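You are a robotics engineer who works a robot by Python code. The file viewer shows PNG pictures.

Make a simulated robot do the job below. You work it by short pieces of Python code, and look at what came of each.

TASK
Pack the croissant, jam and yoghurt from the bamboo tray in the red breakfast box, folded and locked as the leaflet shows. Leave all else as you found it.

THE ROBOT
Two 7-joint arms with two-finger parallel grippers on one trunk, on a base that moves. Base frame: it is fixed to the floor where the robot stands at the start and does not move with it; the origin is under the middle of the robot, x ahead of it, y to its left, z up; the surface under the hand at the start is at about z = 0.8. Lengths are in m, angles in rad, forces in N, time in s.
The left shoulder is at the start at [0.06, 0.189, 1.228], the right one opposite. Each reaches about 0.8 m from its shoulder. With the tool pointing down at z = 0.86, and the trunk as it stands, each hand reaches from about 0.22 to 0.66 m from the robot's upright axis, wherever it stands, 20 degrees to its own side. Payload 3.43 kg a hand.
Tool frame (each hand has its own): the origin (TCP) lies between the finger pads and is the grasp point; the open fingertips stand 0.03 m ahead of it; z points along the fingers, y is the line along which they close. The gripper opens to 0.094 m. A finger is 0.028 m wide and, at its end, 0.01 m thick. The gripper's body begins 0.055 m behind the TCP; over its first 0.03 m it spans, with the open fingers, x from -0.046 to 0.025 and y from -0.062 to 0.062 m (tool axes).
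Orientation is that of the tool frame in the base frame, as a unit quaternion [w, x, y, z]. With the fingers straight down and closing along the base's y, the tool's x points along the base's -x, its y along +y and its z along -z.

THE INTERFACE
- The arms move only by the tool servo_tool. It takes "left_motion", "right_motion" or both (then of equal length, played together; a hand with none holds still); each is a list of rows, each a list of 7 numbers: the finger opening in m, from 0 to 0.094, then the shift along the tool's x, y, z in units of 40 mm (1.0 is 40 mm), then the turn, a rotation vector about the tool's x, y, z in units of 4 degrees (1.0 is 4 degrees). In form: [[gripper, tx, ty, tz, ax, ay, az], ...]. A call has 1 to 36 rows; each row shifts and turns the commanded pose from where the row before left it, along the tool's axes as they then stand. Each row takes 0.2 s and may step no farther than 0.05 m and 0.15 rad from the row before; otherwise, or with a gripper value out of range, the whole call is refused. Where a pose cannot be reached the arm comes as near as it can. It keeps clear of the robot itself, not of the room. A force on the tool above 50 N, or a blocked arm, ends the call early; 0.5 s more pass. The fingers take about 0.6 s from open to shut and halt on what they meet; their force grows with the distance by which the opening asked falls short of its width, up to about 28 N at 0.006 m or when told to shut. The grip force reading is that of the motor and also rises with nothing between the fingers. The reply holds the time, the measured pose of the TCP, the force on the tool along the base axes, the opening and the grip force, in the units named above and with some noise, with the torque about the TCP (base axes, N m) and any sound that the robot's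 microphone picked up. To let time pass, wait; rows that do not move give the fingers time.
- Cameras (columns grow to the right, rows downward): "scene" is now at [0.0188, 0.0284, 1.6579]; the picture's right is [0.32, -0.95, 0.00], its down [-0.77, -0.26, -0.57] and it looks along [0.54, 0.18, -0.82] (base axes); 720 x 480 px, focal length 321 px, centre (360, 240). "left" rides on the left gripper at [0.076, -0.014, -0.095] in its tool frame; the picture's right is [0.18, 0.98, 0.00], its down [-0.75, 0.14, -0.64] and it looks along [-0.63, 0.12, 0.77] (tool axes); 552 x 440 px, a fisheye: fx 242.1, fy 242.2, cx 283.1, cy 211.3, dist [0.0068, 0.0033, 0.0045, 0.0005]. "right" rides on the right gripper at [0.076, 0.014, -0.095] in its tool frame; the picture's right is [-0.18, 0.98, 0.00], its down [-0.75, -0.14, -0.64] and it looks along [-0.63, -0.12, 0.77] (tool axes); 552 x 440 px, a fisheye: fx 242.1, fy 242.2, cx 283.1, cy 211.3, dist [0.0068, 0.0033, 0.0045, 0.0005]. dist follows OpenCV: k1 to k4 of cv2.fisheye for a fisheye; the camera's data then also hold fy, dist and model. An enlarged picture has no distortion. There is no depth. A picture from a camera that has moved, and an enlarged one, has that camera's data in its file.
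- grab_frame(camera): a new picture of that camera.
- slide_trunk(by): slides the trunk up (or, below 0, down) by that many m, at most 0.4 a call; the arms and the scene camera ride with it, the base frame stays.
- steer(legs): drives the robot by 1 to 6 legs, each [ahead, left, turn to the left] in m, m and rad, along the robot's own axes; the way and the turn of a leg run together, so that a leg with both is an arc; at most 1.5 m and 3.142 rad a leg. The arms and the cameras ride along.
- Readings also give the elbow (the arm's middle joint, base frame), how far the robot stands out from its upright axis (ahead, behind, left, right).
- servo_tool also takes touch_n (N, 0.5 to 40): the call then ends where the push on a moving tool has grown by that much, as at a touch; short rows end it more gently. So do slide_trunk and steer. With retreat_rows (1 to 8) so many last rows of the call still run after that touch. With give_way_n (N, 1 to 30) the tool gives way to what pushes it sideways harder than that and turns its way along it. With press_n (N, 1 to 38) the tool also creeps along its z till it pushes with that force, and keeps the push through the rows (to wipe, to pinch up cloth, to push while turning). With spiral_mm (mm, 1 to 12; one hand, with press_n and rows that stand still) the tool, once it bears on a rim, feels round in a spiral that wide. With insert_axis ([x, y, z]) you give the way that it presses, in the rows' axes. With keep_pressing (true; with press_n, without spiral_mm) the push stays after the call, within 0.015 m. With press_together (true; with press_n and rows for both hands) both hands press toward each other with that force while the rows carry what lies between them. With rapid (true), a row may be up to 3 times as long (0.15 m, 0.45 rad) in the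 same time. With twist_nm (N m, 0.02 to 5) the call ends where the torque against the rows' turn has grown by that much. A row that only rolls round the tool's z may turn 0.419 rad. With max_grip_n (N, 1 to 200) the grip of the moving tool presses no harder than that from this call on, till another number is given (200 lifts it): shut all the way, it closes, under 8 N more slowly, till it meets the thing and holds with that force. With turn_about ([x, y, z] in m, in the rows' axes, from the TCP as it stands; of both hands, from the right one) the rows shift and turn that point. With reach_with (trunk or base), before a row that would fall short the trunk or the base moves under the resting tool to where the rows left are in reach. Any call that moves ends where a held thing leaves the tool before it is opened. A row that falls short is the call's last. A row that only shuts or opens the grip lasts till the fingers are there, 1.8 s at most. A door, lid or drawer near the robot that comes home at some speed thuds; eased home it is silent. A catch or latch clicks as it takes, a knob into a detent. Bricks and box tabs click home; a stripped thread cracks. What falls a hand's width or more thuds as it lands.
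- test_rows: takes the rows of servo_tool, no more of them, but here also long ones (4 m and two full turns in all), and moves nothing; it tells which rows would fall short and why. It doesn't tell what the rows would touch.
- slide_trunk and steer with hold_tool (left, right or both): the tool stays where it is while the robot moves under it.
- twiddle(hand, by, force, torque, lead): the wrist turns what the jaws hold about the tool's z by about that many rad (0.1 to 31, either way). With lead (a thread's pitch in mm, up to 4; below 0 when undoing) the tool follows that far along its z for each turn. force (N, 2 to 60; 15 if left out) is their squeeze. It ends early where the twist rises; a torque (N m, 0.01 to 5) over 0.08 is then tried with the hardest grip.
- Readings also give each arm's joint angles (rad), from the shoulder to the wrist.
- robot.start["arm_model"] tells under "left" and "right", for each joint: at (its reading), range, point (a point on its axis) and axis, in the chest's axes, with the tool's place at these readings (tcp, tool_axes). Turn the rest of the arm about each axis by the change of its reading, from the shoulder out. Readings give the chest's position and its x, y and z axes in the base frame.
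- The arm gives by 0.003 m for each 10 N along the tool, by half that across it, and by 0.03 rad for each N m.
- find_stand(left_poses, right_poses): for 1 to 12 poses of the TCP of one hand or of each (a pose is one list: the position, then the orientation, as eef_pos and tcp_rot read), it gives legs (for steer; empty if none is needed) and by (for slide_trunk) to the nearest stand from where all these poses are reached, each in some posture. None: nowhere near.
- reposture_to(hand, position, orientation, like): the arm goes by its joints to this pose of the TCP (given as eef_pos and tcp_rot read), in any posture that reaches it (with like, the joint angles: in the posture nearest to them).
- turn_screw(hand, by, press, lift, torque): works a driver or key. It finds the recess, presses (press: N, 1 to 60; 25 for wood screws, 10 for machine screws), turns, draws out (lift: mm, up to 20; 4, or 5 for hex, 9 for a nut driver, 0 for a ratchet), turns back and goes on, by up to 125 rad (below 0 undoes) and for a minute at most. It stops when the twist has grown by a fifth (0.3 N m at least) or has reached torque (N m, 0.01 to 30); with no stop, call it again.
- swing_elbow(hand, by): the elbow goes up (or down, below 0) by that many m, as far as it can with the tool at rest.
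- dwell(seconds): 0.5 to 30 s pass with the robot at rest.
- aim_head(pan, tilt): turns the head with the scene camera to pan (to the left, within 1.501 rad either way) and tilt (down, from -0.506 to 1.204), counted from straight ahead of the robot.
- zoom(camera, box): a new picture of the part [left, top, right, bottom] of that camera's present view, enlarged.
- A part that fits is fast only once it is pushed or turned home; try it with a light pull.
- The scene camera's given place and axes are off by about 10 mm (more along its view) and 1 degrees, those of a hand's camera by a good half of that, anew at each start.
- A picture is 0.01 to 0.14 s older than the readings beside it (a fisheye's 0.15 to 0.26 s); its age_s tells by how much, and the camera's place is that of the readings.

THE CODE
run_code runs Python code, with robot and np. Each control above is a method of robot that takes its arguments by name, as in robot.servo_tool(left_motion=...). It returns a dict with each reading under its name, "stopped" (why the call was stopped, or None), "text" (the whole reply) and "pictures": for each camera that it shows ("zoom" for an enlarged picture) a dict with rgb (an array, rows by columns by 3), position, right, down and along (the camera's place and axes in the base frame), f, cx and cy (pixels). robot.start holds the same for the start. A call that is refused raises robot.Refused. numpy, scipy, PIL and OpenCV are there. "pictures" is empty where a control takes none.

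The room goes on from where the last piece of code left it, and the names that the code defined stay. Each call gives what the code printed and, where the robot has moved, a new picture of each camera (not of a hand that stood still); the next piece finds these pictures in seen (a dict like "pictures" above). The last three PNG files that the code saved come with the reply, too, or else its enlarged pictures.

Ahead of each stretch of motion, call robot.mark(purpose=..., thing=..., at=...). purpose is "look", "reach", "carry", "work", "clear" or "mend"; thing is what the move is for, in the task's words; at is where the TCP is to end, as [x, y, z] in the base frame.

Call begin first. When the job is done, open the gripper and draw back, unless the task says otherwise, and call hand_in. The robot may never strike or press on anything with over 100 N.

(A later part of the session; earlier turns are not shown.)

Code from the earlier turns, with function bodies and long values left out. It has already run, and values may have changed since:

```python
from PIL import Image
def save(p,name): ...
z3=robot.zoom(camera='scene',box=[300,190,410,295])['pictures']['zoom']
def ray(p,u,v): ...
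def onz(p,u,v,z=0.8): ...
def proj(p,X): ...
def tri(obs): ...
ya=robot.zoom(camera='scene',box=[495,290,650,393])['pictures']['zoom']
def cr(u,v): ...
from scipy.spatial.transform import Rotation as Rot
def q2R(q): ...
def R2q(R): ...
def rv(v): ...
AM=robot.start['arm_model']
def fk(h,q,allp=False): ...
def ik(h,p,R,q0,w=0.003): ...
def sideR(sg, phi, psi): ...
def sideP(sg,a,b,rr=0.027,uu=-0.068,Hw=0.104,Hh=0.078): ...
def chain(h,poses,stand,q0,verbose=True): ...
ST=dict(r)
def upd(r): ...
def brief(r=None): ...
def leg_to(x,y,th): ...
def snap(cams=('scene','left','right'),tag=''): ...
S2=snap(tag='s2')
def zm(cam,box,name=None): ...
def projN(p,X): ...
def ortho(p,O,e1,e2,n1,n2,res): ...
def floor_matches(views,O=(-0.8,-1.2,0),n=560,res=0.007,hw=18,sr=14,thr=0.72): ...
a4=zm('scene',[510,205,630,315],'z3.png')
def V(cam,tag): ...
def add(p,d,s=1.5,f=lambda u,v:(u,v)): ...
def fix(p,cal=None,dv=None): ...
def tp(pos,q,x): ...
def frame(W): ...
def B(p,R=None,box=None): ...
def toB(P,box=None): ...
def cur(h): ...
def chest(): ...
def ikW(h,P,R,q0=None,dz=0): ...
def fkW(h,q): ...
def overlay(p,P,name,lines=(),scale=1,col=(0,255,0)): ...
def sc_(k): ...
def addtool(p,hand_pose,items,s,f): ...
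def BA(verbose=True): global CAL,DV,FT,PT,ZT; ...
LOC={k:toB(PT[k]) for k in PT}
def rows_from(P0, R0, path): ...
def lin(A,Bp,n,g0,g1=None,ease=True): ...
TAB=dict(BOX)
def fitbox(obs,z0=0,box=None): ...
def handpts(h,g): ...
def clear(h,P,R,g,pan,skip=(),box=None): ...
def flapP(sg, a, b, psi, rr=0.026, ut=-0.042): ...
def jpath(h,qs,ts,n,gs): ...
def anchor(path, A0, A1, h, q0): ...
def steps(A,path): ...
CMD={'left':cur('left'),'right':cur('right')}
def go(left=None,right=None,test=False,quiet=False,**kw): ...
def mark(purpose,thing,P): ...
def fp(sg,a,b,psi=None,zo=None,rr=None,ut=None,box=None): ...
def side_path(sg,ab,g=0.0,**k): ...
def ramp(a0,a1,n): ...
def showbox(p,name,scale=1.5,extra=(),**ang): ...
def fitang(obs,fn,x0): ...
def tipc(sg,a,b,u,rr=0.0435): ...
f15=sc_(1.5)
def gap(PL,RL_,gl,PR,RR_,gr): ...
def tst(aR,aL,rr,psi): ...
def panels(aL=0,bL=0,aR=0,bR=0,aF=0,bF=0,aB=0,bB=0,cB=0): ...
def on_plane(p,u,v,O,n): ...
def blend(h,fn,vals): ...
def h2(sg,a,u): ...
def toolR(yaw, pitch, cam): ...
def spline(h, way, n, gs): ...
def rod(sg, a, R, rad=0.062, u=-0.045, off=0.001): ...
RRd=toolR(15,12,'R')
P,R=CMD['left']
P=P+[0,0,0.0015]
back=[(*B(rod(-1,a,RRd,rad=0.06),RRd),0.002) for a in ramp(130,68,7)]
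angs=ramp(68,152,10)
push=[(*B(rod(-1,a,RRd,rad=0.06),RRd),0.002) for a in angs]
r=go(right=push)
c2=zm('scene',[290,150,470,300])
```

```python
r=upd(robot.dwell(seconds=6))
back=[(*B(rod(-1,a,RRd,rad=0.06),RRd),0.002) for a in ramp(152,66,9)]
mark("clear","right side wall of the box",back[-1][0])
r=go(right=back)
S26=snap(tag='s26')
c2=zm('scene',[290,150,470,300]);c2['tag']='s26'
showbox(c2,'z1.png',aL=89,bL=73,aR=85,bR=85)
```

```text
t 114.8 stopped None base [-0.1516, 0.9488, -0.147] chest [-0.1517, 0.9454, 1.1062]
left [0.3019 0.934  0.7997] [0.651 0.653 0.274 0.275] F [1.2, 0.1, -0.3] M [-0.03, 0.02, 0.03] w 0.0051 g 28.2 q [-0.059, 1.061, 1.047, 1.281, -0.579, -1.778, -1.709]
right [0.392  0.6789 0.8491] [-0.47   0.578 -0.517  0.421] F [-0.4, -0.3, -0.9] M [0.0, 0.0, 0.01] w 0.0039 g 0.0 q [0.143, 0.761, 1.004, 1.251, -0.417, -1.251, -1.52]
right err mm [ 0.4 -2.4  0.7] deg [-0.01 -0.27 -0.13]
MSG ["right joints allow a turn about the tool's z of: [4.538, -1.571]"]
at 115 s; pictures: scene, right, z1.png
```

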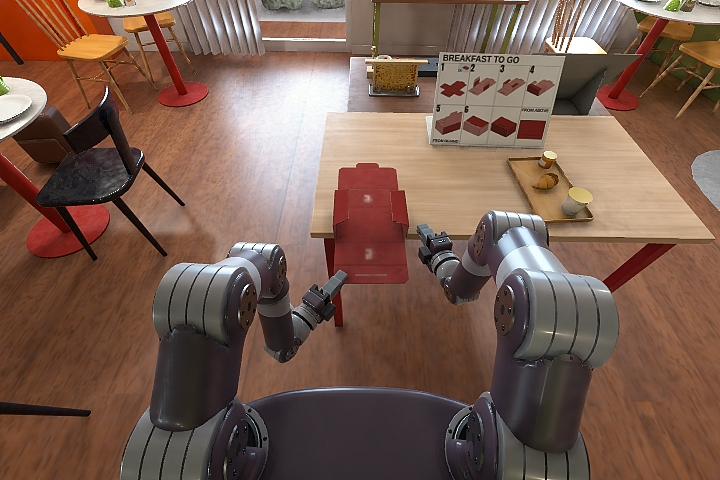

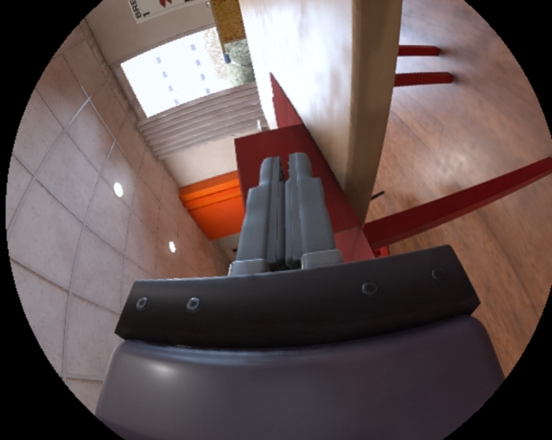

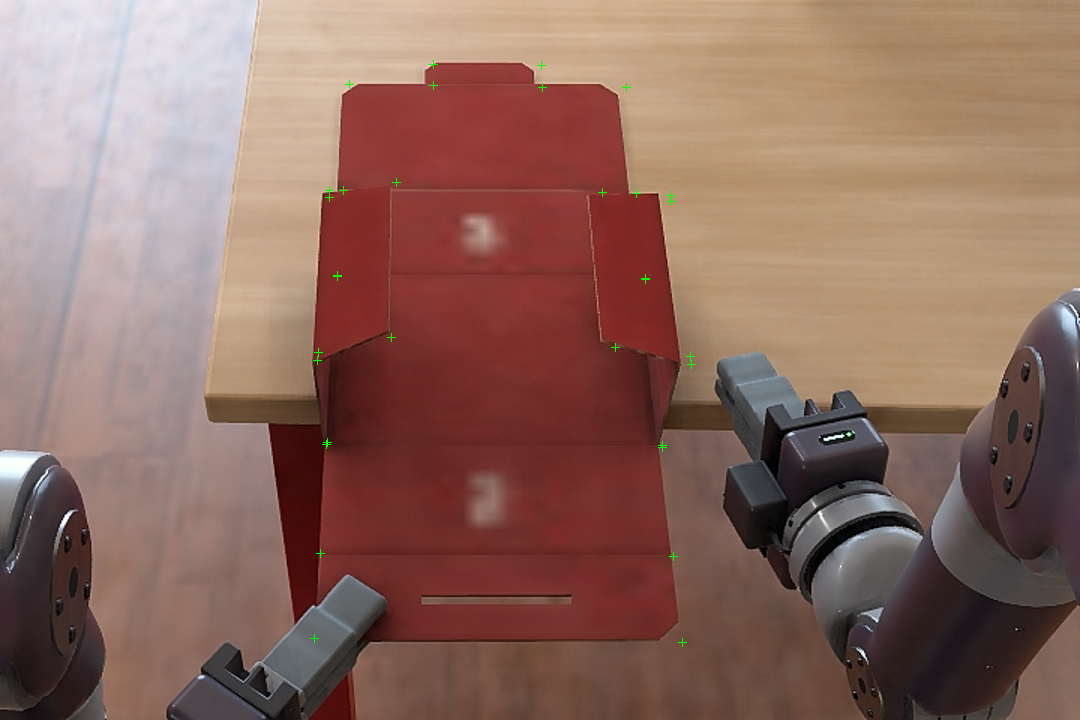

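```python
BOX=fitbox([(c2,*f15(342,95),LOC['lidcL']),(c2,*f15(618,95),LOC['lidcR']),(c2,*f15(358,84),LOC['lidendL']),(c2,*f15(601,85),LOC['lidendR']),(c2,*f15(661,444),LOC['bFR']),(c2,*f15(571,596),LOC['slot2']),(c2,*f15(421,595),LOC['slot1'])])
fitang([(c2,*f15(658,194)),(c2,*f15(588,196)),(c2,*f15(601,341)),(c2,*f15(680,361))],lambda x:[h2(-1,x[0],0.068),tipc(-1,x[0],x[1],0.0575),tipc(-1,x[0],x[1],-0.0585),h2(-1,x[0],-0.0685)],[85.,80.])
print('box in table frame',toB(BOX['o'],TAB),np.degrees(Rot.from_matrix(TAB['R'].T@BOX['R']).as_rotvec()))
def backR(phi,psi=0):
    ph,ps=np.radians(phi),np.radians(psi);rad=np.array([np.cos(ph),0,np.sin(ph)]);ax=np.array([0,-1.,0])
    z=ax*np.cos(ps)-rad*np.sin(ps);x=-rad*np.cos(ps)-ax*np.sin(ps);return np.c_[x,np.cross(z,x),z]
def tb(u,v,th): return dict(o=B([u,v,0],box=TAB),R=TAB['R']@rv([0,0,np.radians(th)]))
GOAL=tb(-0.15,0.04,25)
LPs=[([0.195,0.11,0],backR(0)),([0.16,0.11,0.085],backR(45)),([0.046,0.11,0.119],backR(123)),([0.17,0.09,0.13],backR(68)),([0.07,0.08,0.17],backR(100)),([-0.016,0.07,0.095],backR(180))]
RPs=[([-0.22,-0.03,-0.03],toolR(0,0,'L')),([-0.17,-0.03,0.08],toolR(0,20,'L')),([-0.05,-0.03,0.10],toolR(0,45,'L')),([-0.005,0,0.2],toolR(0,45,'L')),([-0.09,-0.06,0.085],toolR(0,45,'L'))]
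def evalstand(u0,v0,th,dz,verbose=False):
    Rs=TAB['R']@rv([0,0,np.radians(th)]);o=B([u0,v0,0],box=TAB);o[2]=1.2273+dz;worst=9;s=''
    for h,ps,q in(('left',LPs,np.array([0.2,1.1,0.6,1.3,-0.8,-1.4,1.6])),('right',RPs,np.array([0.4,1.1,0.9,1.2,-0.8,-1.6,1.5]))):
        rg=np.array(AM[h]['range'])
        for p,R in ps:
            P,Rw=B(p,R,GOAL);q,e=ik(h,Rs.T@(P-o),Rs.T@Rw,q)
            m=min((q-rg[:,0]).min(),(rg[:,1]-q).min(),abs(q[5])-0.2)-e*100;worst=min(worst,m)
            if verbose: print(h,np.round(q,2),round(e,4),'elbow',np.round(fk(h,q,True)[2][3],2))
    return worst
res=[]
for th in(-35,-20,-5):
    for u0 in(-0.56,-0.63,-0.70):
        for v0 in(0.1,0.2,0.3,0.4):
            res.append((round(evalstand(u0,v0,th,-0.12),2),u0,v0,th))
print(sorted(res)[::-1][:8])
```

```text
fit [0.0016 0.0025] 0.7423375593443023 res mm [-0.8  0.1  0.8  0.6 -0.4  0.4  0.6  0.2 -0.6 -0.3  0.5 -0.8 -0.1 -0.1]
[88.6188 83.6151] [-0.8 -1.6  0.5  0.3  0.9  0.1 -0.6  0.4]
box in table frame [-0.2208  0.0044  0.    ] [0.     0.     1.1338]
[(np.float64(0.37), -0.56, 0.4, -20), (np.float64(0.37), -0.56, 0.3, -5), (np.float64(0.37), -0.63, 0.4, -5), (np.float64(0.36), -0.63, 0.4, -20), (np.float64(0.35), -0.63, 0.3, -5), (np.float64(0.34), -0.56, 0.4, -5), (np.float64(0.31), -0.56, 0.4, -35), (np.float64(0.31), -0.56, 0.3, -20)]
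at 115 s; pictures: none, as the robot has not moved
```

```python
evalstand(-0.60,0.32,-15,-0.12,True)
# left: carry the box by its lip
def moved(pose,b0,b1): 
    T=b1['R']@b0['R'].T;return b1['o']+T@(pose[0]-b0['o']),T@pose[1]
u0,v0,_=toB(BOX['o'],TAB);th0=np.degrees(Rot.from_matrix(TAB['R'].T@BOX['R']).as_rotvec()[2])
ss=ramp(0,1,12);bxs=[tb(u0+(-0.15-u0)*s,v0+(0.04-v0)*s,th0+(25-th0)*s) for s in ss]
carry=[(*moved(CMD['left'],BOX,b),0.0) for b in bxs]
print('left end',toB(carry[-1][0],TAB),clear('left',*carry[-1][:2],0.005,panels(89,73,89,84),('F1',),box=bxs[-1]),ikW('left',*carry[-1][:2]))
for k in('_yog','_jam','_t1','_t2','_t4'): print(k,PT[k],toB(PT[k],TAB))
cA=tri([(fix(z3),318,205),(fix(ya),310,155),(fix(V('right','s0')),*cr(344,490)),(fix(a4),217,256)]);cB=tri([(fix(z3),451,187),(fix(ya),465,272),(fix(V('right','s0')),*cr(176,602)),(fix(a4),285,193)])
print(cA,cB,toB(cA[0],TAB),toB(cB[0],TAB))
# what of my own body is low and ahead?
print('chest front top',[toB(onz(fix(S26['scene']),360,387,z),TAB)-toB(np.r_[ST['robot x, y, heading'][:2],0],TAB) for z in(0.95,1.0,1.05)])
Image.fromarray(S2['left']['rgb']).save('z1.png')
```

```text
left [ 0.06  1.4   0.47  1.03 -0.95 -1.43  1.77] 0.0001 elbow [ 0.36  0.21 -0.05]
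left [ 0.01  0.98  0.69  1.29 -0.89 -1.46  0.93] 0.0001 elbow [0.34 0.19 0.04]
left [-0.25  0.63  1.02  1.47 -0.63 -1.55 -0.56] 0.0001 elbow [0.3  0.13 0.08]
left [-0.02  0.85  0.71  1.29 -0.88 -1.38  0.61] 0.0001 elbow [0.34 0.18 0.07]
left [-0.24  0.55  0.89  1.52 -0.64 -1.42 -0.06] 0.0001 elbow [0.3  0.13 0.12]
left [-0.5   0.69  1.08  1.33 -0.38 -1.53 -1.55] 0.0001 elbow [0.28 0.07 0.06]
right [ 1.07  1.28  0.82  1.08 -1.77 -1.56  1.53] 0.0001 elbow [ 0.19 -0.43 -0.07]
right [ 0.86  0.62  0.84  1.68 -1.56 -1.22  1.58] 0.0001 elbow [ 0.22 -0.38  0.11]
right [ 0.34  0.46  0.62  1.77 -1.34 -0.67  1.98] 0.0001 elbow [ 0.27 -0.27  0.19]
right [ 0.18  0.31  0.36  1.95 -1.5  -0.57  2.35] 0.0001 elbow [ 0.23 -0.22  0.25]
right [ 0.48  0.58  0.51  1.79 -1.45 -0.72  1.94] 0.0 elbow [ 0.27 -0.3   0.18]
left end [-0.3696  0.0374  0.0005] F0:21 F1:50 table:84 (array([-0.5313,  1.0852,  0.9964,  1.1119,  0.3237, -1.6211, -1.5528]), np.float64(9.545248327461646e-05))
_yog [0.4586 0.187  0.8681] [-0.1515 -0.6235  0.0679]
_jam [0.669  0.1613 0.8506] [ 0.0603 -0.6163  0.0504]
_t1 [0.4205 0.3056 0.8137] [-0.2075 -0.5122  0.0134]
_t2 [0.4081 0.1419 0.8126] [-0.1945 -0.6758  0.0123]
_t4 [0.712  0.2824 0.8131] [ 0.084  -0.49    0.0128]
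(array([0.5697, 0.2576, 0.8078]), [0.0007, 0.0009, 0.0014, 0.0011]) (array([0.617 , 0.1771, 0.8068]), [0.0036, 0.0021, 0.0026, 0.0013]) [-0.0527 -0.5365  0.0075] [ 0.0065 -0.6086  0.0066]
chest front top [array([ 0.1599, -0.0061,  0.95  ]), array([ 0.1485, -0.0057,  1.    ]), array([ 0.1371, -0.0053,  1.05  ])]
at 115 s; pictures: z1.png
```

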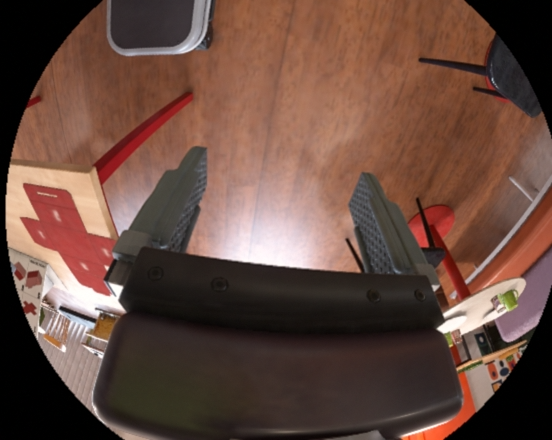

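```python
def downR(cam_deg,frame=None):
    a=np.radians(cam_deg);x=np.array([np.cos(a),np.sin(a),0]);z=np.array([0,0,-1.]);return np.c_[x,np.cross(z,x),z]
def rob(p,R=None):
    x,y,t=ST['robot x, y, heading'];Rr=rv([0,0,t]);P=np.array([x,y,0])+Rr@np.array(p,float)
    return P if R is None else (P,Rr@R)
FS=(-0.54,-0.21,20)
cro=np.array([-0.032,-0.580,0]);pr_rob=rv([0,0,-np.radians(FS[2])])@(cro-[FS[0],FS[1],0]);print(pr_rob)
hov=rob([pr_rob[0],pr_rob[1],0.96],downR(129.3-FS[2]))
q0=np.array(ST['right_joint angles']);qg,e=ikW('right',*hov,q0=[0.8,0.7,0.3,1.4,0,0.7,0.4]);print(qg,e)
qm1=np.array([0.48,0.58,0.80,1.45,-0.22,-0.80,-1.15]);qm2=np.array([0.70,0.50,0.55,1.50,0.0,0.0,qg[6]*0.6-0.45])
pr_=anchor(jpath('right',[q0,qm1,qm2,qg],[0,0.33,0.68,1],22,[0.004,0.03,0.085]),CMD['right'],hov,'right',q0)
ss=ramp(0,1,16);bxs=[BOX]*4+[tb(u0+(-0.15-u0)*s,v0+(0.04-v0)*s,th0+(25-th0)*s) for s in ss];bxs+=[bxs[-1]]*2
carry=[(*moved(CMD['left'],BOX,b),0.0) for b in bxs]
for a,b,bx in list(zip(carry,pr_,bxs))[::2]: print(toB(b[0],TAB),clear('right',*b,panels(89,73,89,84),box=bx),round(gap(*a,*b),3))
print(steps(CMD['right'],pr_))
t=go(left=carry,right=pr_,test=True)
```

```text
[ 0.3508 -0.5214  0.    ]
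[ 0.8417  0.5672  0.2037  1.5732 -0.0009  0.7954  0.3923] 8.01173828195537e-05
[-0.2899 -0.1701  0.0533] table:36 F1:47 F0:48 0.205
[-0.2856 -0.2269  0.0653] table:43 F1:94 F0:94 0.25
[-0.2899 -0.2902  0.0783] table:54 F1:145 F0:145 0.296
[-0.304  -0.3541  0.0903] table:68 F1:194 F0:198 0.34
[-0.3265 -0.4116  0.0996] table:87 F1:241 F0:251 0.383
[-0.3547 -0.4555  0.1063] table:109 F1:291 F0:305 0.422
[-0.385  -0.4824  0.1124] table:132 F1:322 F0:350 0.451
[-0.4155 -0.4941  0.1192] table:156 F1:344 F0:377 0.432
[-0.4461 -0.4959  0.128 ] table:181 F1:360 F0:396 0.422
[-0.4764 -0.4925  0.1392] table:208 F1:371 F0:412 0.421
[-0.5045 -0.4868  0.1527] table:234 F1:382 F0:426 0.429
[0.0334 0.2217]
every row is in reach
at 115 s; pictures: scene
```

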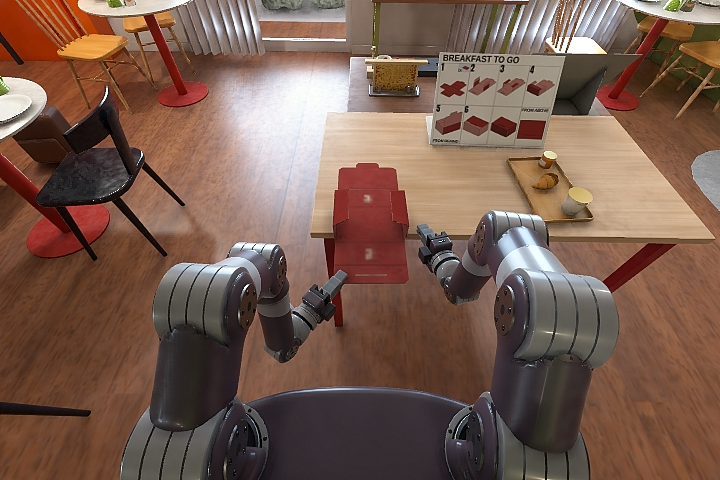

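```python
def resample(A,dense,vmax=0.035,wmax=0.135,n=None):
    from scipy.spatial.transform import Slerp
    Ps=np.array([A[0]]+[d[0] for d in dense]);Rs=Rot.from_matrix(np.array([A[1]]+[d[1] for d in dense]));gs=[dense[0][2]]+[d[2] for d in dense]
    ds=np.maximum(np.maximum(np.linalg.norm(np.diff(Ps,axis=0),axis=1)/vmax,np.linalg.norm((Rs[:-1].inv()*Rs[1:]).as_rotvec(),axis=1)/wmax),1e-6)
    s=np.r_[0,np.cumsum(ds)]
    n=n or int(np.ceil(s[-1]+1.0));w=np.ones(n)
    if n>3: w[0]=w[-1]=0.5
    t=np.minimum(np.cumsum(w)/w.sum()*s[-1],s[-1]);sl=Slerp(s,Rs)
    return [(np.array([np.interp(x,s,Ps[:,k]) for k in range(3)]),sl(x).as_matrix(),float(np.interp(x,s,gs))) for x in t]
dense=anchor(jpath('right',[q0,qm1,qm2,qg],[0,0.33,0.68,1],80,[0.004,0.03,0.085]),CMD['right'],hov,'right',q0)
pr_=resample(CMD['right'],dense,wmax=0.145);print(len(pr_),steps(CMD['right'],pr_))
ss=ramp(0,1,14);bxs=[BOX]*5+[tb(u0+(-0.15-u0)*s,v0+(0.04-v0)*s,th0+(25-th0)*s) for s in ss];bxs+=[bxs[-1]]*(len(pr_)-len(bxs))
carry=[(*moved(CMD['left'],BOX,b),0.0) for b in bxs]
print([clear('right',*b,panels(89,73,89,84),box=bx).split()[0] for b,bx in zip(pr_,bxs)][:10])
t=go(left=carry,right=pr_,test=True)
if 'every row' in t['text']:
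    mark("carry","red breakfast box",carry[-1][0])
    r=go(left=carry,right=pr_)
    BOX=dict(GOAL)
    S27=snap(tag='s27')
    c2=zm('scene',[280,130,460,280]);c2['tag']='s27'
    showbox(c2,'z1.png',aL=89,bL=73,aR=89,bR=84)
```

```text
25 [0.0337 0.1398]
['table:35', 'table:39', 'table:43', 'table:48', 'table:54', 'table:61', 'table:69', 'table:77', 'table:84', 'table:92']
every row is in reach
t 120.6 stopped None base [-0.1516, 0.9488, -0.147] chest [-0.1529, 0.9454, 1.1049]
left [0.3443 0.8734 0.8   ] [0.579 0.583 0.403 0.403] F [0.2, -0.5, -0.1] M [0.0, -0.02, 0.02] w 0.0051 g 28.1 q [-0.538, 1.11, 0.925, 1.183, 0.33, -1.642, -1.548]
right [0.1194 0.3803 0.9603] [-0.002  0.638  0.77  -0.001] F [0.4, -0.2, 0.4] M [0.03, 0.02, -0.01] w 0.0854 g 0.1 q [0.848, 0.476, 0.401, 1.431, -0.003, 0.833, 0.387]
left err mm [-1.3 -0.2 -0.8] deg [ 0.27  0.19 -0.15]
right err mm [ 0.3 -1.3  0.3] deg [ 0.06  0.25 -0.17]
MSG ["left joints allow a turn about the tool's z of: [1.396, -4.538]", "right joints allow a turn about the tool's z of: [2.618, -3.316]"]
at 121 s; pictures: scene, right, left, z1.png
```

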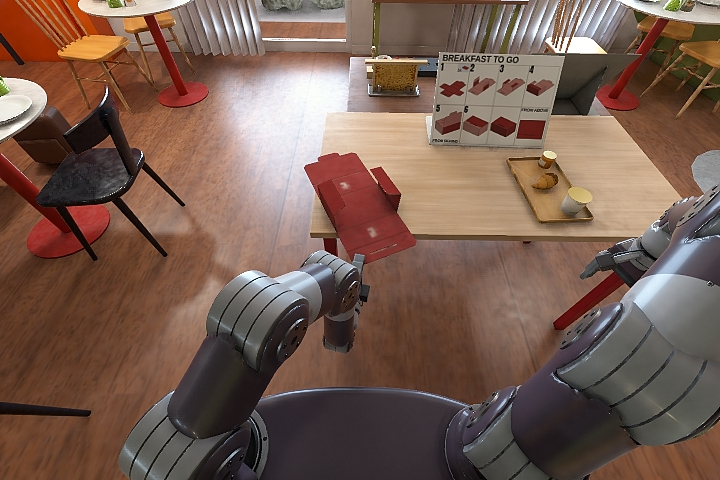

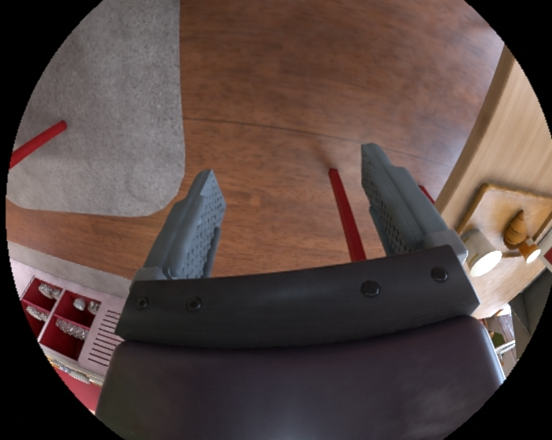

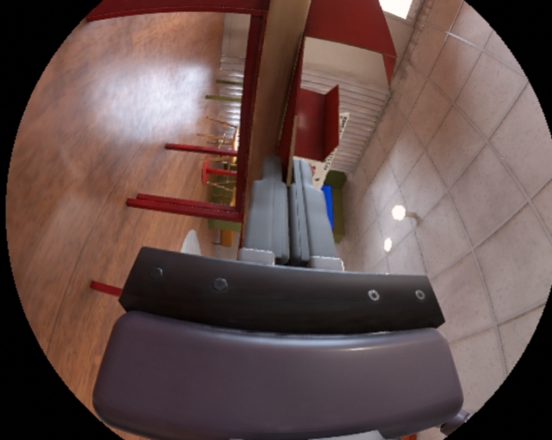

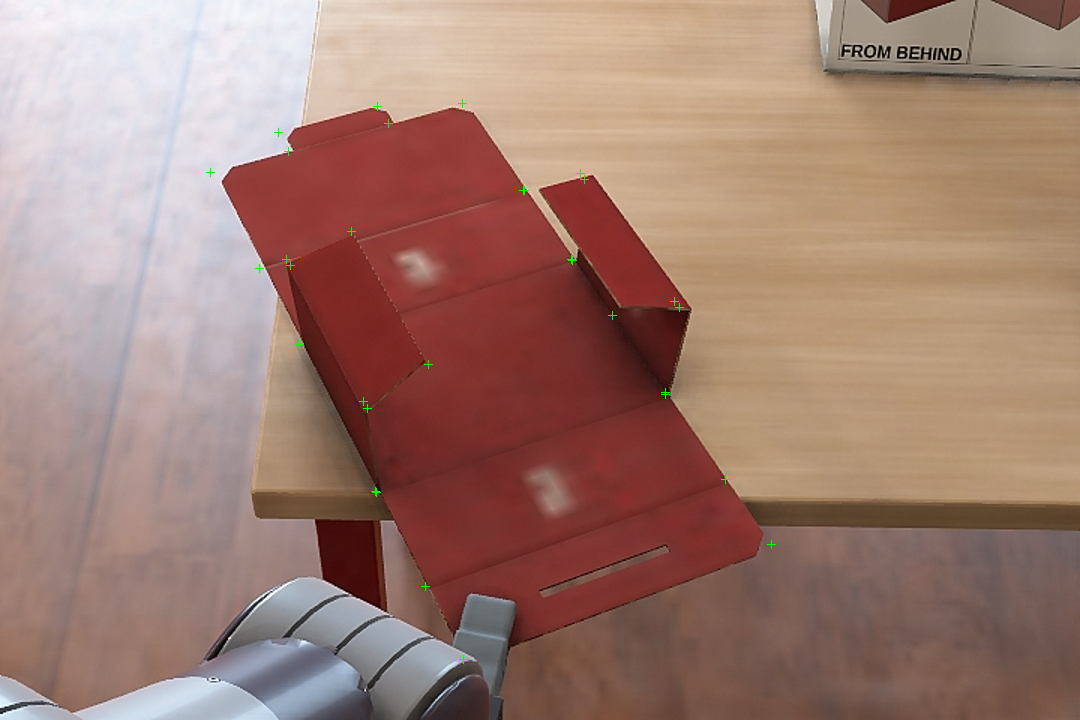

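```python
BOX=fitbox([(c2,*f15(222,181),LOC['lidcL']),(c2,*f15(473,113),LOC['lidcR']),(c2,*f15(234,168),LOC['lidendL']),(c2,*f15(453,108),LOC['lidendR']),(c2,*f15(668,394),LOC['bFR']),(c2,*f15(380,491),LOC['bFL']),(c2,*f15(666,545),LOC['slot2']),(c2,*f15(540,590),LOC['slot1'])])
fitang([(c2,*f15(593,175)),(c2,*f15(540,188)),(c2,*f15(620,307)),(c2,*f15(690,309))],lambda x:[h2(-1,x[0],0.068),tipc(-1,x[0],x[1],0.0575),tipc(-1,x[0],x[1],-0.0585),h2(-1,x[0],-0.0685)],[85.,80.])
fitang([(c2,*f15(288,267)),(c2,*f15(354,236)),(c2,*f15(425,361)),(c2,*f15(367,410))],lambda x:[h2(1,x[0],0.068),tipc(1,x[0],x[1],0.0575),tipc(1,x[0],x[1],-0.0585),h2(1,x[0],-0.0685)],[85.,80.])
P,R=CMD['left']
w1=(P-0.05*R[:,2]+[0,0,0.002],R)
park=rob([0.46,0.40,0.93],toolR(-15,0,'R'))
w2=rob([0.45,0.20,0.86],toolR(-10,0,45));w3=rob([0.45,0.31,0.90],toolR(-12,0,-25))
dense=spline('left',[w1,w2,w3,park],90,[0.02,0.03,0.04])
pl=[(P,R,0.02)]+resample(CMD['left'],dense,wmax=0.148)
print(len(pl),steps(CMD['left'],pl),[clear('left',*b,panels(89,73,85,84)).split()[0] for b in pl][:12]);print(ikW('left',*park,q0=[0.5,0.8,0.8,1.5,-0.8,-1.5,1.5]))
t=go(left=pl,test=True)
```

```text
fit [-0.0008 -0.0026] -0.26911958261796176 res mm [-1.2  0.6  1.1 -0.4 -2.4 -0.   0.9 -0.4  1.5  0.4 -0.1  0.5  0.2 -0.9
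 -0.7 -0.1]
[85.7941 82.6728] [-1.4 -1.4 -0.3  0.8  1.  -0.6  0.1 -1.1]
[86.8742 73.852 ] [-0.6 -4.1 -0.4  0.   0.2  0.1 -0.3  0.6]
26 [0.0342 0.1444] ['F1:9', 'F1:10', 'F1:16', 'F1:20', 'F1:42', 'F1:71', 'F1:102', 'F1:133', 'table:152', 'table:160', 'table:167', 'table:174']
(array([ 0.9221,  0.7695,  0.7497,  1.5017, -1.1855, -1.5262,  1.6853]), np.float64(4.2629318745102586e-05))
every row is in reach
at 121 s; pictures: scene
```

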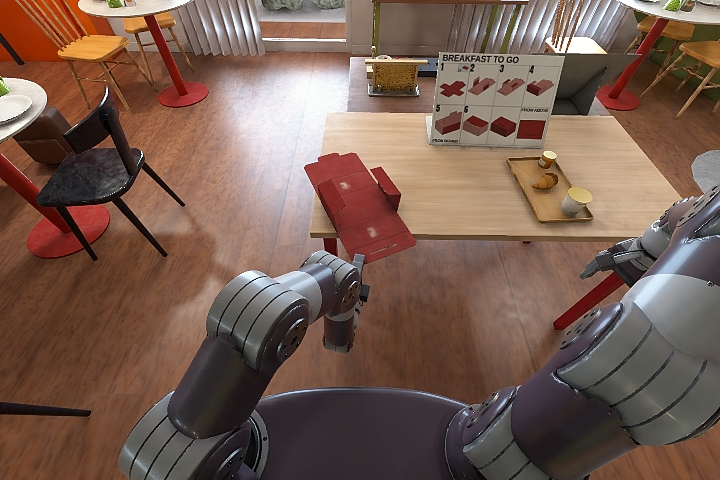

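```python
mark("clear","red breakfast box",park[0])
r=go(left=pl)
def drive(u,v,th):
    P=B([u,v,0],box=TAB);t0=np.arctan2(TAB['R'][1,0],TAB['R'][0,0])
    old={h:cur(h) for h in CMD}
    lg=leg_to(P[0],P[1],t0+np.radians(th));print('leg',lg)
    r=upd(robot.steer(legs=[lg]));brief()
    for h in CMD:
        Pn,Rn=cur(h);T=Rn@old[h][1].T;CMD[h]=(Pn+T@(CMD[h][0]-old[h][0]),T@CMD[h][1])
    x,y,t=ST['robot x, y, heading'];print('stand',toB([x,y,0.8],TAB),np.degrees(t-t0))
    return r
mark("reach","croissant",B([cro[0],cro[1],0.16],box=TAB))
r=drive(*FS)
S28=snap(tag='s28')
```

```text
t 127.2 stopped None base [-0.1516, 0.9488, -0.147] chest [-0.1524, 0.946, 1.1058]
left [0.3642 1.2775 0.9296] [ 0.385 -0.388  0.592 -0.592] F [-0.3, -0.2, 0.4] M [-0.01, -0.01, -0.02] w 0.0401 g 0.1 q [0.92, 0.787, 0.71, 1.538, -1.189, -1.529, 1.672]
right [0.1188 0.3807 0.9586] [-0.002  0.638  0.77  -0.002] F [0.3, 0.2, -0.1] M [0.04, 0.0, 0.02] w 0.0854 g 0.1 q [0.848, 0.469, 0.426, 1.412, -0.003, 0.834, 0.387]
left err mm [ 2.2  0.4 -0.4] deg [-0.13  0.2  -0.3 ]
MSG ["left joints allow a turn about the tool's z of: [4.887, -1.396]"]
leg [0.2849415017950503, -0.301305954353329, 0.34051090954407004]
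t 130.1 stopped None base [0.1401, 0.6671, 0.193] chest [0.1403, 0.6658, 1.1074]
left [0.5133 1.1496 0.9274] [-0.48   0.484 -0.517  0.518] F [-0.5, 0.1, -0.7] M [-0.01, 0.01, 0.02] w 0.0401 g 0.1 q [0.918, 0.789, 0.71, 1.538, -1.187, -1.529, 1.672]
right [0.5866 0.2237 0.9584] [ 0.     0.496  0.868 -0.001] F [0.4, -0.5, 0.2] M [-0.02, 0.03, 0.02] w 0.0854 g 0.1 q [0.848, 0.469, 0.426, 1.41, -0.003, 0.836, 0.387]
stand [-0.5406 -0.1985 -0.0003] 19.97072703941183
at 130 s; pictures: scene, right, left
```

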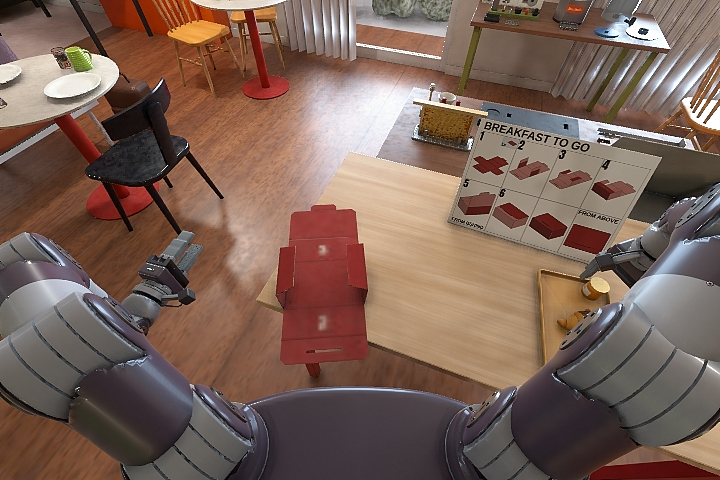

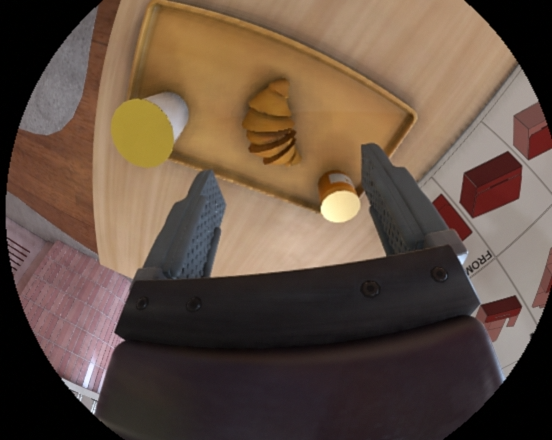

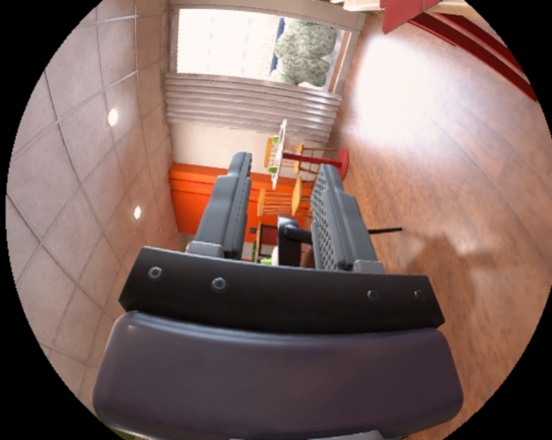

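```python
g1=zm('right',[225,65,320,180],'z1.png');g1['tag']='s28'
g2=zm('right',[100,70,380,235],'z2.png');g2['tag']='s28'
c2=zm('scene',[250,195,400,375]);c2['tag']='s28'
showbox(c2,'z3.png',aL=87,bL=74,aR=86,bR=83)
```

```text
at 130 s; pictures: z1.png, z2.png, z3.png
```

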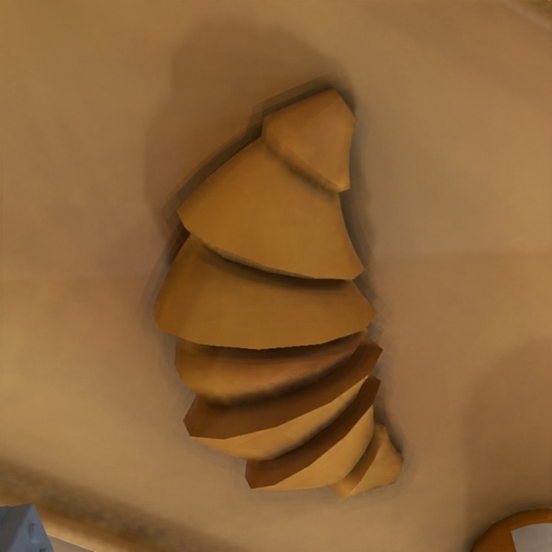

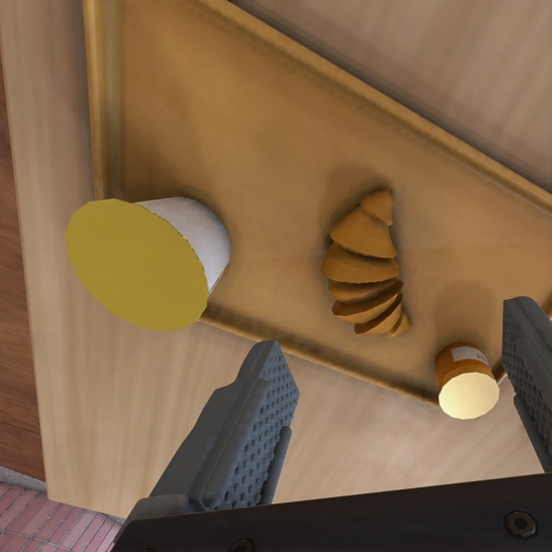

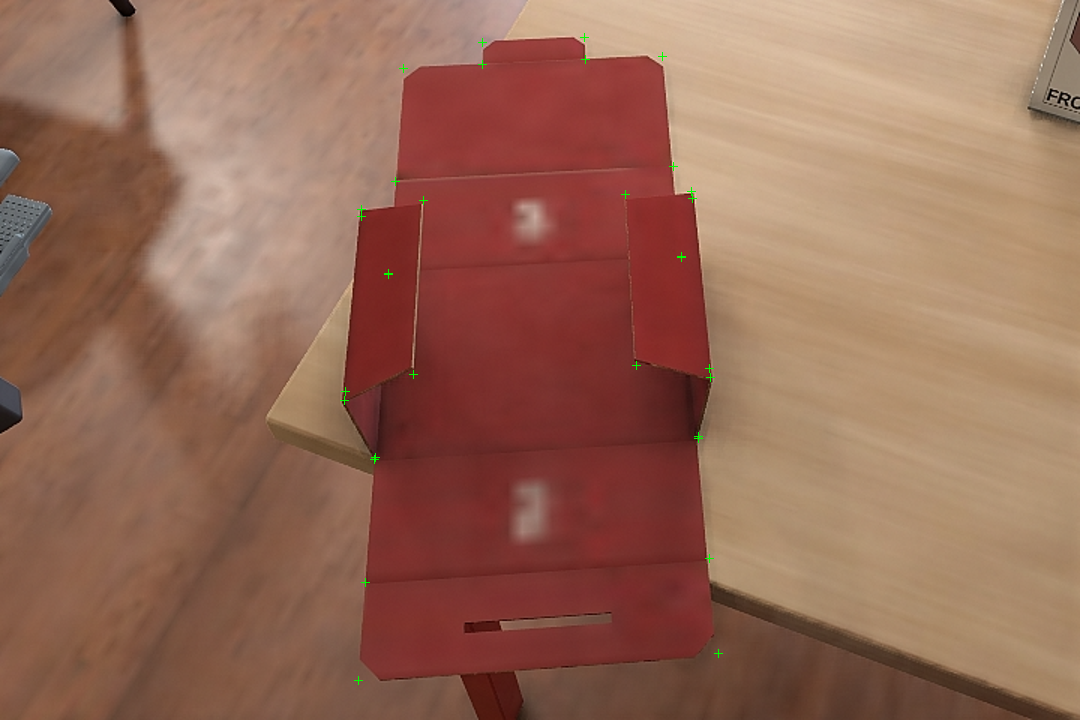

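```python
def circ(p,uvs,z):
    X=np.array([onz(fix(p),u,v,z)[:2] for u,v in uvs]);A=np.c_[2*X,np.ones(len(X))];s=np.linalg.lstsq(A,(X**2).sum(1),rcond=None)[0]
    return s[:2],np.sqrt(s[2]+s[0]**2+s[1]**2)
yl=[(67,232),(80,207),(108,199),(150,210),(190,244),(208,285),(196,320),(168,331),(120,316),(82,279)]
for z in(0.864,0.868,0.872): print('yog',z,circ(g2,yl,z),circ(z3,[(305,317),(413,317),(359,270),(359,364)],z))
print('yog bottom',circ(g2,[(180,197),(205,204),(226,228),(231,250),(226,268)],0.8045))
for z in(0.847,0.8506,0.854): print('jam',z,circ(g2,[(439,393),(466,372),(499,397),(472,419)],z),circ(z3,[(462,98),(523,98),(492,75),(492,122)],z))
print('jam bottom',circ(g2,[(435,365),(445,347),(461,342),(478,348),(489,362)],0.8045))
ax=(cB[0]-cA[0]);ax[2]=0;ax/=np.linalg.norm(ax);nr=np.array([-ax[1],ax[0],0]);mid=(cA[0]+cB[0])/2
for uv,z in [((335,88),.808),((404,465),.808),((154,315),.824),((375,314),.824),((176,342),.824),((178,212),.82),((364,270),.82),((382,350),.824),((184,422),.822)]:
    X=onz(fix(g1),*uv,z)-mid;print(uv,round(X@ax,4),round(X@nr,4))
top=tri([(fix(g1),265,348),(fix(a4),305,240),(fix(z3),380,205)]);print('top',top)
print('axis deg',np.degrees(np.arctan2(ax[1],ax[0])),'hand',toB(cur('right')[0],TAB))
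Rr=cur('right')[1];print(np.degrees(np.arctan2(Rr[1,0],Rr[0,0])))
```

```text
yog 0.864 (array([0.4553, 0.1861]), np.float64(0.03446296122154111)) (array([0.4613, 0.1882]), np.float64(0.03401507348919536))
yog 0.868 (array([0.4574, 0.1883]), np.float64(0.03373036150586116)) (array([0.459 , 0.1874]), np.float64(0.03384327808215277))
yog 0.872 (array([0.4596, 0.1906]), np.float64(0.03299776179018007)) (array([0.4568, 0.1866]), np.float64(0.033671482675108055))
yog bottom (array([0.4578, 0.1883]), np.float64(0.024650172252690224))
jam 0.847 (array([0.6701, 0.1596]), np.float64(0.022856393546283413)) (array([0.6714, 0.1623]), np.float64(0.02157658459123462))
jam 0.8506 (array([0.6681, 0.1619]), np.float64(0.022455341701211842)) (array([0.6685, 0.1617]), np.float64(0.021480568970711128))
jam 0.854 (array([0.6662, 0.1641]), np.float64(0.02207657051420358)) (array([0.6658, 0.1612]), np.float64(0.021389887551329863))
jam bottom (array([0.6712, 0.1598]), np.float64(0.022312553749411372))
(335, 88) -0.0493 -0.0002
(404, 465) 0.0431 0.0025
(154, 315) -0.0142 -0.0498
(375, 314) -0.005 0.0013
(176, 342) -0.0071 -0.0465
(178, 212) -0.034 -0.0387
(364, 270) -0.014 0.0002
(382, 350) 0.0038 0.0016
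(184, 422) 0.0137 -0.0508
top (array([0.5657, 0.2087, 0.8332]), [0.0039, 0.0048, 0.0017])
axis deg -59.526102192911296 hand [-0.0308 -0.5673  0.1581]
120.5102867962667
at 130 s; pictures: none, as the robot has not moved
```

```python
YOG=np.array([0.458,0.188]);JAM=np.array([0.669,0.161]);ZTR=0.8045
cg=mid-0.003*ax-0.0245*nr;cg[2]=ZTR+0.035
Rc=downR(np.degrees(np.arctan2(-ax[1],-ax[0])))
path=spline('right',[(cg+[0,0,0.06],Rc),(cg,Rc)],6,[0.085,0.078,0.074])
mark("reach","croissant",cg)
r=go(right=path,quiet=True)
g1=zm('right',[170,60,400,270],'z1.png')
r=go(right=[(cg,Rc,0.0)],max_grip_n=8)
```

```text
right err mm [-2.1 -0.3 -3. ] deg [0.27 0.24 0.04]
MSG ["right joints allow a turn about the tool's z of: [2.618, -3.316]"]
t 134.7 stopped None base [0.1401, 0.6671, 0.193] chest [0.1394, 0.6666, 1.1083]
left [0.5146 1.1509 0.9289] [-0.48   0.484 -0.517  0.518] F [0.6, -0.5, -0.6] M [-0.02, -0.02, -0.02] w 0.0401 g 0.1 q [0.918, 0.789, 0.71, 1.538, -1.187, -1.529, 1.672]
right [0.5698 0.2062 0.8374] [-0.004  0.497  0.867 -0.004] F [0.0, -0.4, 1.6] M [-0.01, -0.01, 0.01] w 0.0486 g 3.8 q [0.899, 0.696, 0.527, 1.335, -0.016, 0.588, 0.351]
right err mm [-0.9 -1.3 -2.1] deg [-0.17  0.63 -0.12]
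MSG ["right joints allow a turn about the tool's z of: [2.618, -3.316]"]
at 135 s; pictures: scene, right, z1.png
```

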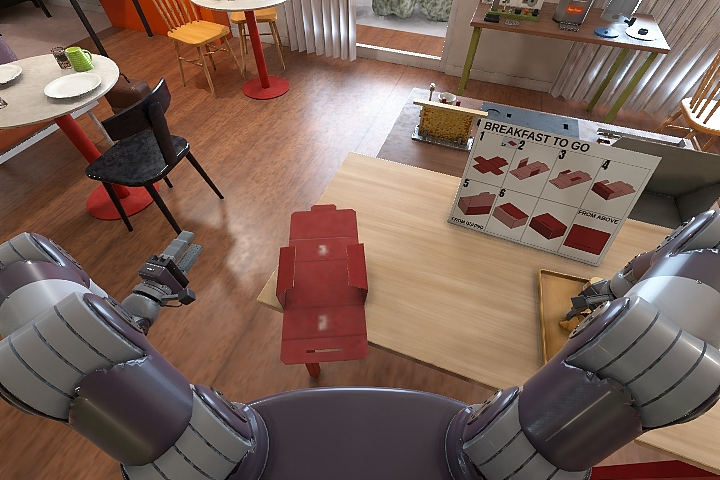

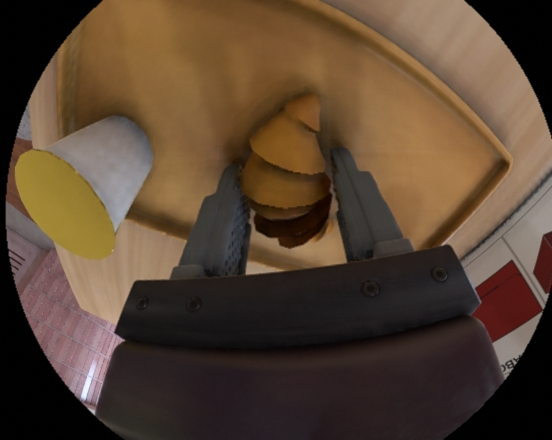

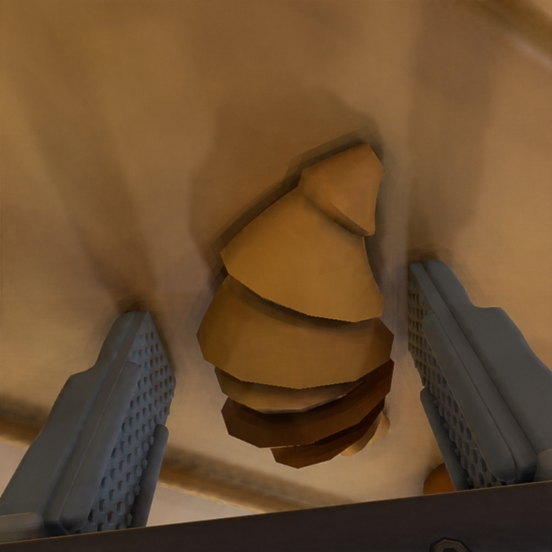

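```python
RB=BOX['R']@downR(90)
PN=dict(aL=87,bL=74,aR=86,bR=83)
def carry_path(dst,zt,g=0.0,n=None):
    P,R=CMD['right'];Pd,Rd=dst
    def mix(s): return R@rv(s*Rot.from_matrix(R.T@Rd).as_rotvec())
    def at(s,z): X=P+(Pd-P)*s;X[2]=z;return (X,mix(s))
    way=[at(0.0,P[2]+0.035),at(0.10,zt-0.015),at(0.5,zt+0.012),at(0.93,zt),at(1.0,zt-0.03),at(1.0,Pd[2])]
    return resample(CMD['right'],spline('right',way,120,[g,g]),vmax=0.04,n=n)
dst=B([-0.035,0,0]);dst[2]=0.843
path=[(*CMD['right'],0.0)]*2+carry_path((dst,RB),0.965)
print(len(path),steps(CMD['right'],path))
for b in path[-9:]: print(toB(b[0]),clear('right',b[0],b[1],0.05,panels(**PN)),round(gap(*cur('left'),0.04,b[0],b[1],0.05),3))
t=go(right=path,test=True)
if 'every row' in t['text']:
    mark("carry","croissant",dst)
    r=go(right=path)
    S29=snap(('scene','right'),tag='s29')
```

```text
24 [0.0384 0.0179]
[-0.0729 -0.1794  0.1745] R0:89 R1:89 table:146 0.334
[-0.065  -0.1419  0.1728] R0:70 R1:70 table:144 0.299
[-0.0571 -0.1045  0.1705] R1:60 R0:64 base:141 0.264
[-0.0492 -0.067   0.1674] R1:53 R0:66 L1:125 0.228
[-0.0414 -0.0301  0.1612] R1:51 R0:83 L1:89 0.194
[-0.0352 -0.001   0.1385] L1:54 R1:54 R0:97 0.16
[-0.035  -0.      0.1003] R1:49 L1:50 base:70 0.148
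[-0.035  -0.      0.0619] base:32 F0:32 table:33 0.146
[-0.035  -0.      0.0427] base:13 F0:13 table:14 0.146
every row is in reach
t 140.5 stopped None base [0.1401, 0.6671, 0.193] chest [0.1391, 0.6682, 1.1064]
left [0.514  1.1508 0.9299] [-0.479  0.484 -0.517  0.518] F [0.7, -0.3, -0.3] M [0.01, 0.01, -0.02] w 0.0401 g 0.1 q [0.918, 0.785, 0.712, 1.541, -1.187, -1.531, 1.669]
right [0.5264 0.8273 0.8429] [-0.002  0.604  0.797 -0.005] F [0.1, 0.1, -0.2] M [-0.03, 0.03, -0.01] w 0.0433 g 6.0 q [-0.654, 0.7, 0.513, 1.326, 0.009, 0.611, 2.142]
right err mm [-2.  -2.8 -0.1] deg [-0.32  0.53 -0.13]
MSG ["right joints allow a turn about the tool's z of: [0.873, -5.061]"]
at 141 s; pictures: scene, right
```

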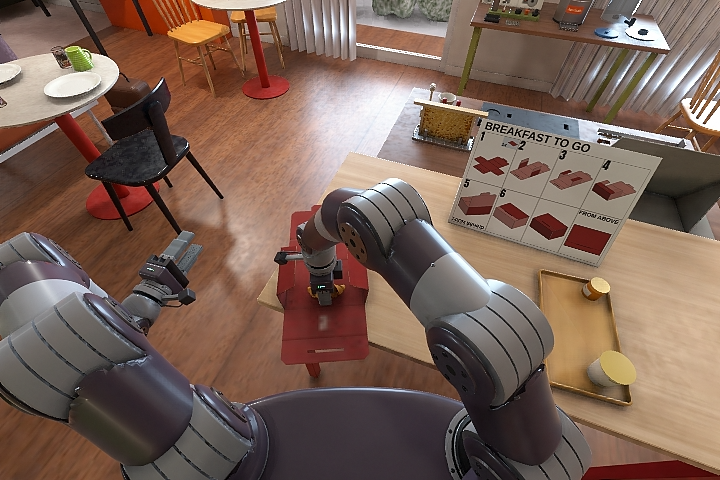

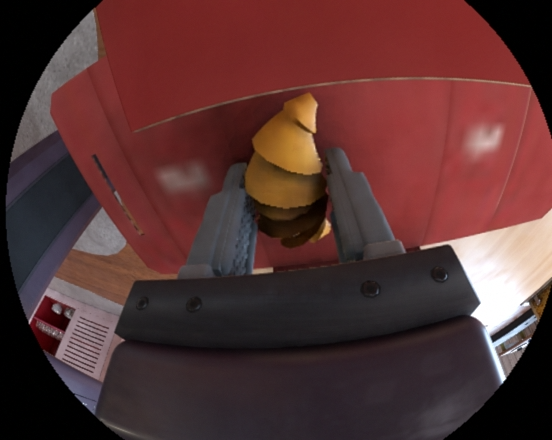

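```python
P,R=CMD['right'];Pd=P+BOX['R']@[0.002,0.001,-0.0072]
mark("carry","croissant",Pd)
r=go(right=[(Pd,R,0.0),(Pd,R,0.0),(Pd,R,0.064)],quiet=True);print(r['right_eef_pos'],r['right_contact_force'])
jg=np.array([JAM[0],JAM[1],ZTR+0.048])
def return_path(dst,zt,gs):
    P,R=CMD['right'];Pd,Rd=dst
    def at(s,z): X=P+(Pd-P)*s;X[2]=z;return (X,R@rv(s*Rot.from_matrix(R.T@Rd).as_rotvec()))
    way=[at(0.0,zt-0.035),at(0.10,zt-0.003),at(0.5,zt+0.005),at(0.93,zt-0.012),at(1.0,Pd[2]+0.045),at(1.0,Pd[2])]
    return resample(CMD['right'],spline('right',way,120,gs),vmax=0.045)
path=return_path((jg,RB),0.962,[0.064,0.066,0.07,0.07])
for b in path[:7]: print(toB(b[0]),clear('right',*b,panels(**PN)))
t=go(right=path,test=True)
if 'every row' in t['text']:
    mark("reach","jam",jg)
    r=go(right=path)
    S30=snap(('scene','right'),tag='s30')
    c2=zm('scene',[250,195,400,375]);c2['tag']='s30';showbox(c2,'z1.png',**PN)
```

```text
right err mm [-1.5 -1.6 -1.3] deg [-0.34  0.12 -0.13]
MSG ["right joints allow a turn about the tool's z of: [0.873, -5.061]"]
[0.5286, 0.83, 0.8345] [-0.2, 0.3, 0.0]
[-0.033  0.001  0.057] base:27 F0:27 table:28
[-0.033  0.001  0.1  ] L1:49 R1:50 base:70
[-0.0337 -0.0085  0.1392] R1:48 L1:61 R0:90
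[-0.0365 -0.0479  0.1554] R1:41 R0:66 L1:104
[-0.0396 -0.0904  0.1602] R1:47 R0:54 base:130
[-0.0427 -0.1332  0.1625] R0:58 R1:58 table:134
[-0.0457 -0.176   0.1642] R0:81 R1:81 table:135
right hand would fall short: row 18, 19 (row 18: joint 6 at its end (1 is at the shoulder); short by 0.006 m and 0.0 rad; another posture of the arm reaches the last pose; with reach_with the robot looks for a place from which the rows are in reach)
at 141 s; pictures: scene, right
```

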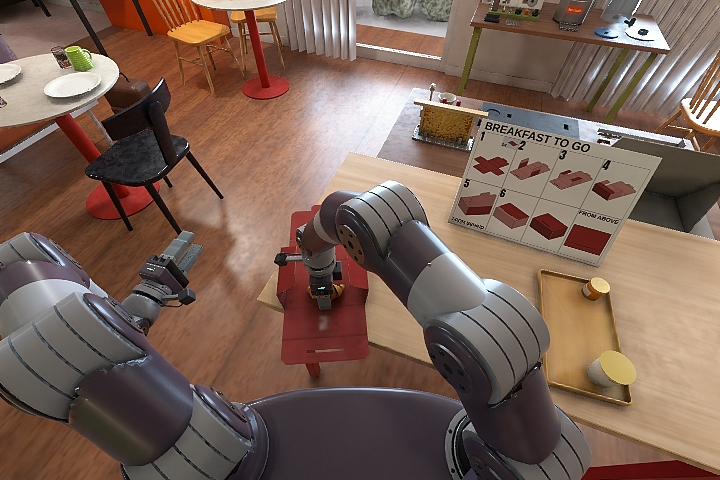

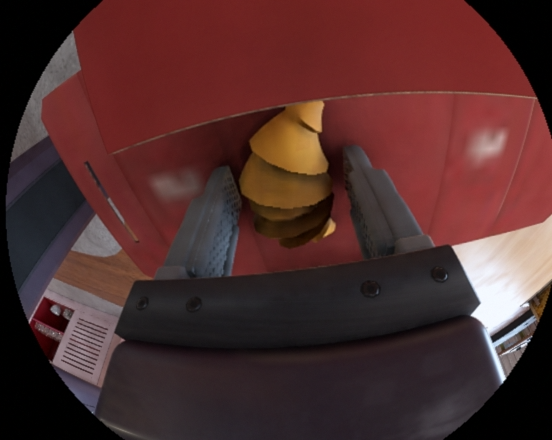

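```python
def path_between(dst,prof,gs,vmax=0.045):
    P,R=CMD['right'];Pd,Rd=dst
    def at(s,z): X=P+(Pd-P)*s;X[2]=z;return (X,R@rv(s*Rot.from_matrix(R.T@Rd).as_rotvec()))
    return resample(CMD['right'],spline('right',[at(s,z) for s,z in prof],120,gs),vmax=vmax)
path=path_between((jg,RB),[(0,0.925),(0.1,0.958),(0.5,0.96),(0.92,0.915),(1,0.892),(1,jg[2])],[0.064,0.066,0.07,0.07])
for b in path[-6:]: print(b[0]-jg)
t=go(right=path,test=True)
if 'every row' in t['text']:
    mark("reach","jam",jg)
    r=go(right=path)
    S30=snap(('scene','right'),tag='s30')
    c2=zm('scene',[250,195,400,375]);c2['tag']='s30';showbox(c2,'z1.png',**PN)
```

```text
[-0.0303  0.1461  0.0848]
[-0.0215  0.104   0.0752]
[-0.0129  0.0622  0.0647]
[-0.0043  0.0205  0.0536]
[0.    0.    0.022]
[0. 0. 0.]
every row is in reach
t 148.0 stopped None base [0.1401, 0.6671, 0.193] chest [0.139, 0.666, 1.1058]
left [0.5144 1.1494 0.9296] [-0.48   0.484 -0.517  0.518] F [0.3, 0.8, 0.7] M [-0.03, -0.01, 0.0] w 0.0401 g 0.1 q [0.92, 0.787, 0.712, 1.538, -1.189, -1.529, 1.67]
right [0.668  0.1564 0.8502] [-0.003  0.603  0.798 -0.003] F [-0.6, 0.2, 0.1] M [-0.02, 0.0, 0.02] w 0.0698 g 0.0 q [0.852, 1.164, 0.096, 0.927, -0.005, 0.962, 0.642]
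right err mm [-1.  -4.6 -2.3] deg [-0.07  0.48  0.03]
MSG ["right joints allow a turn about the tool's z of: [2.269, -3.665]"]
at 148 s; pictures: scene, right, z1.png
```

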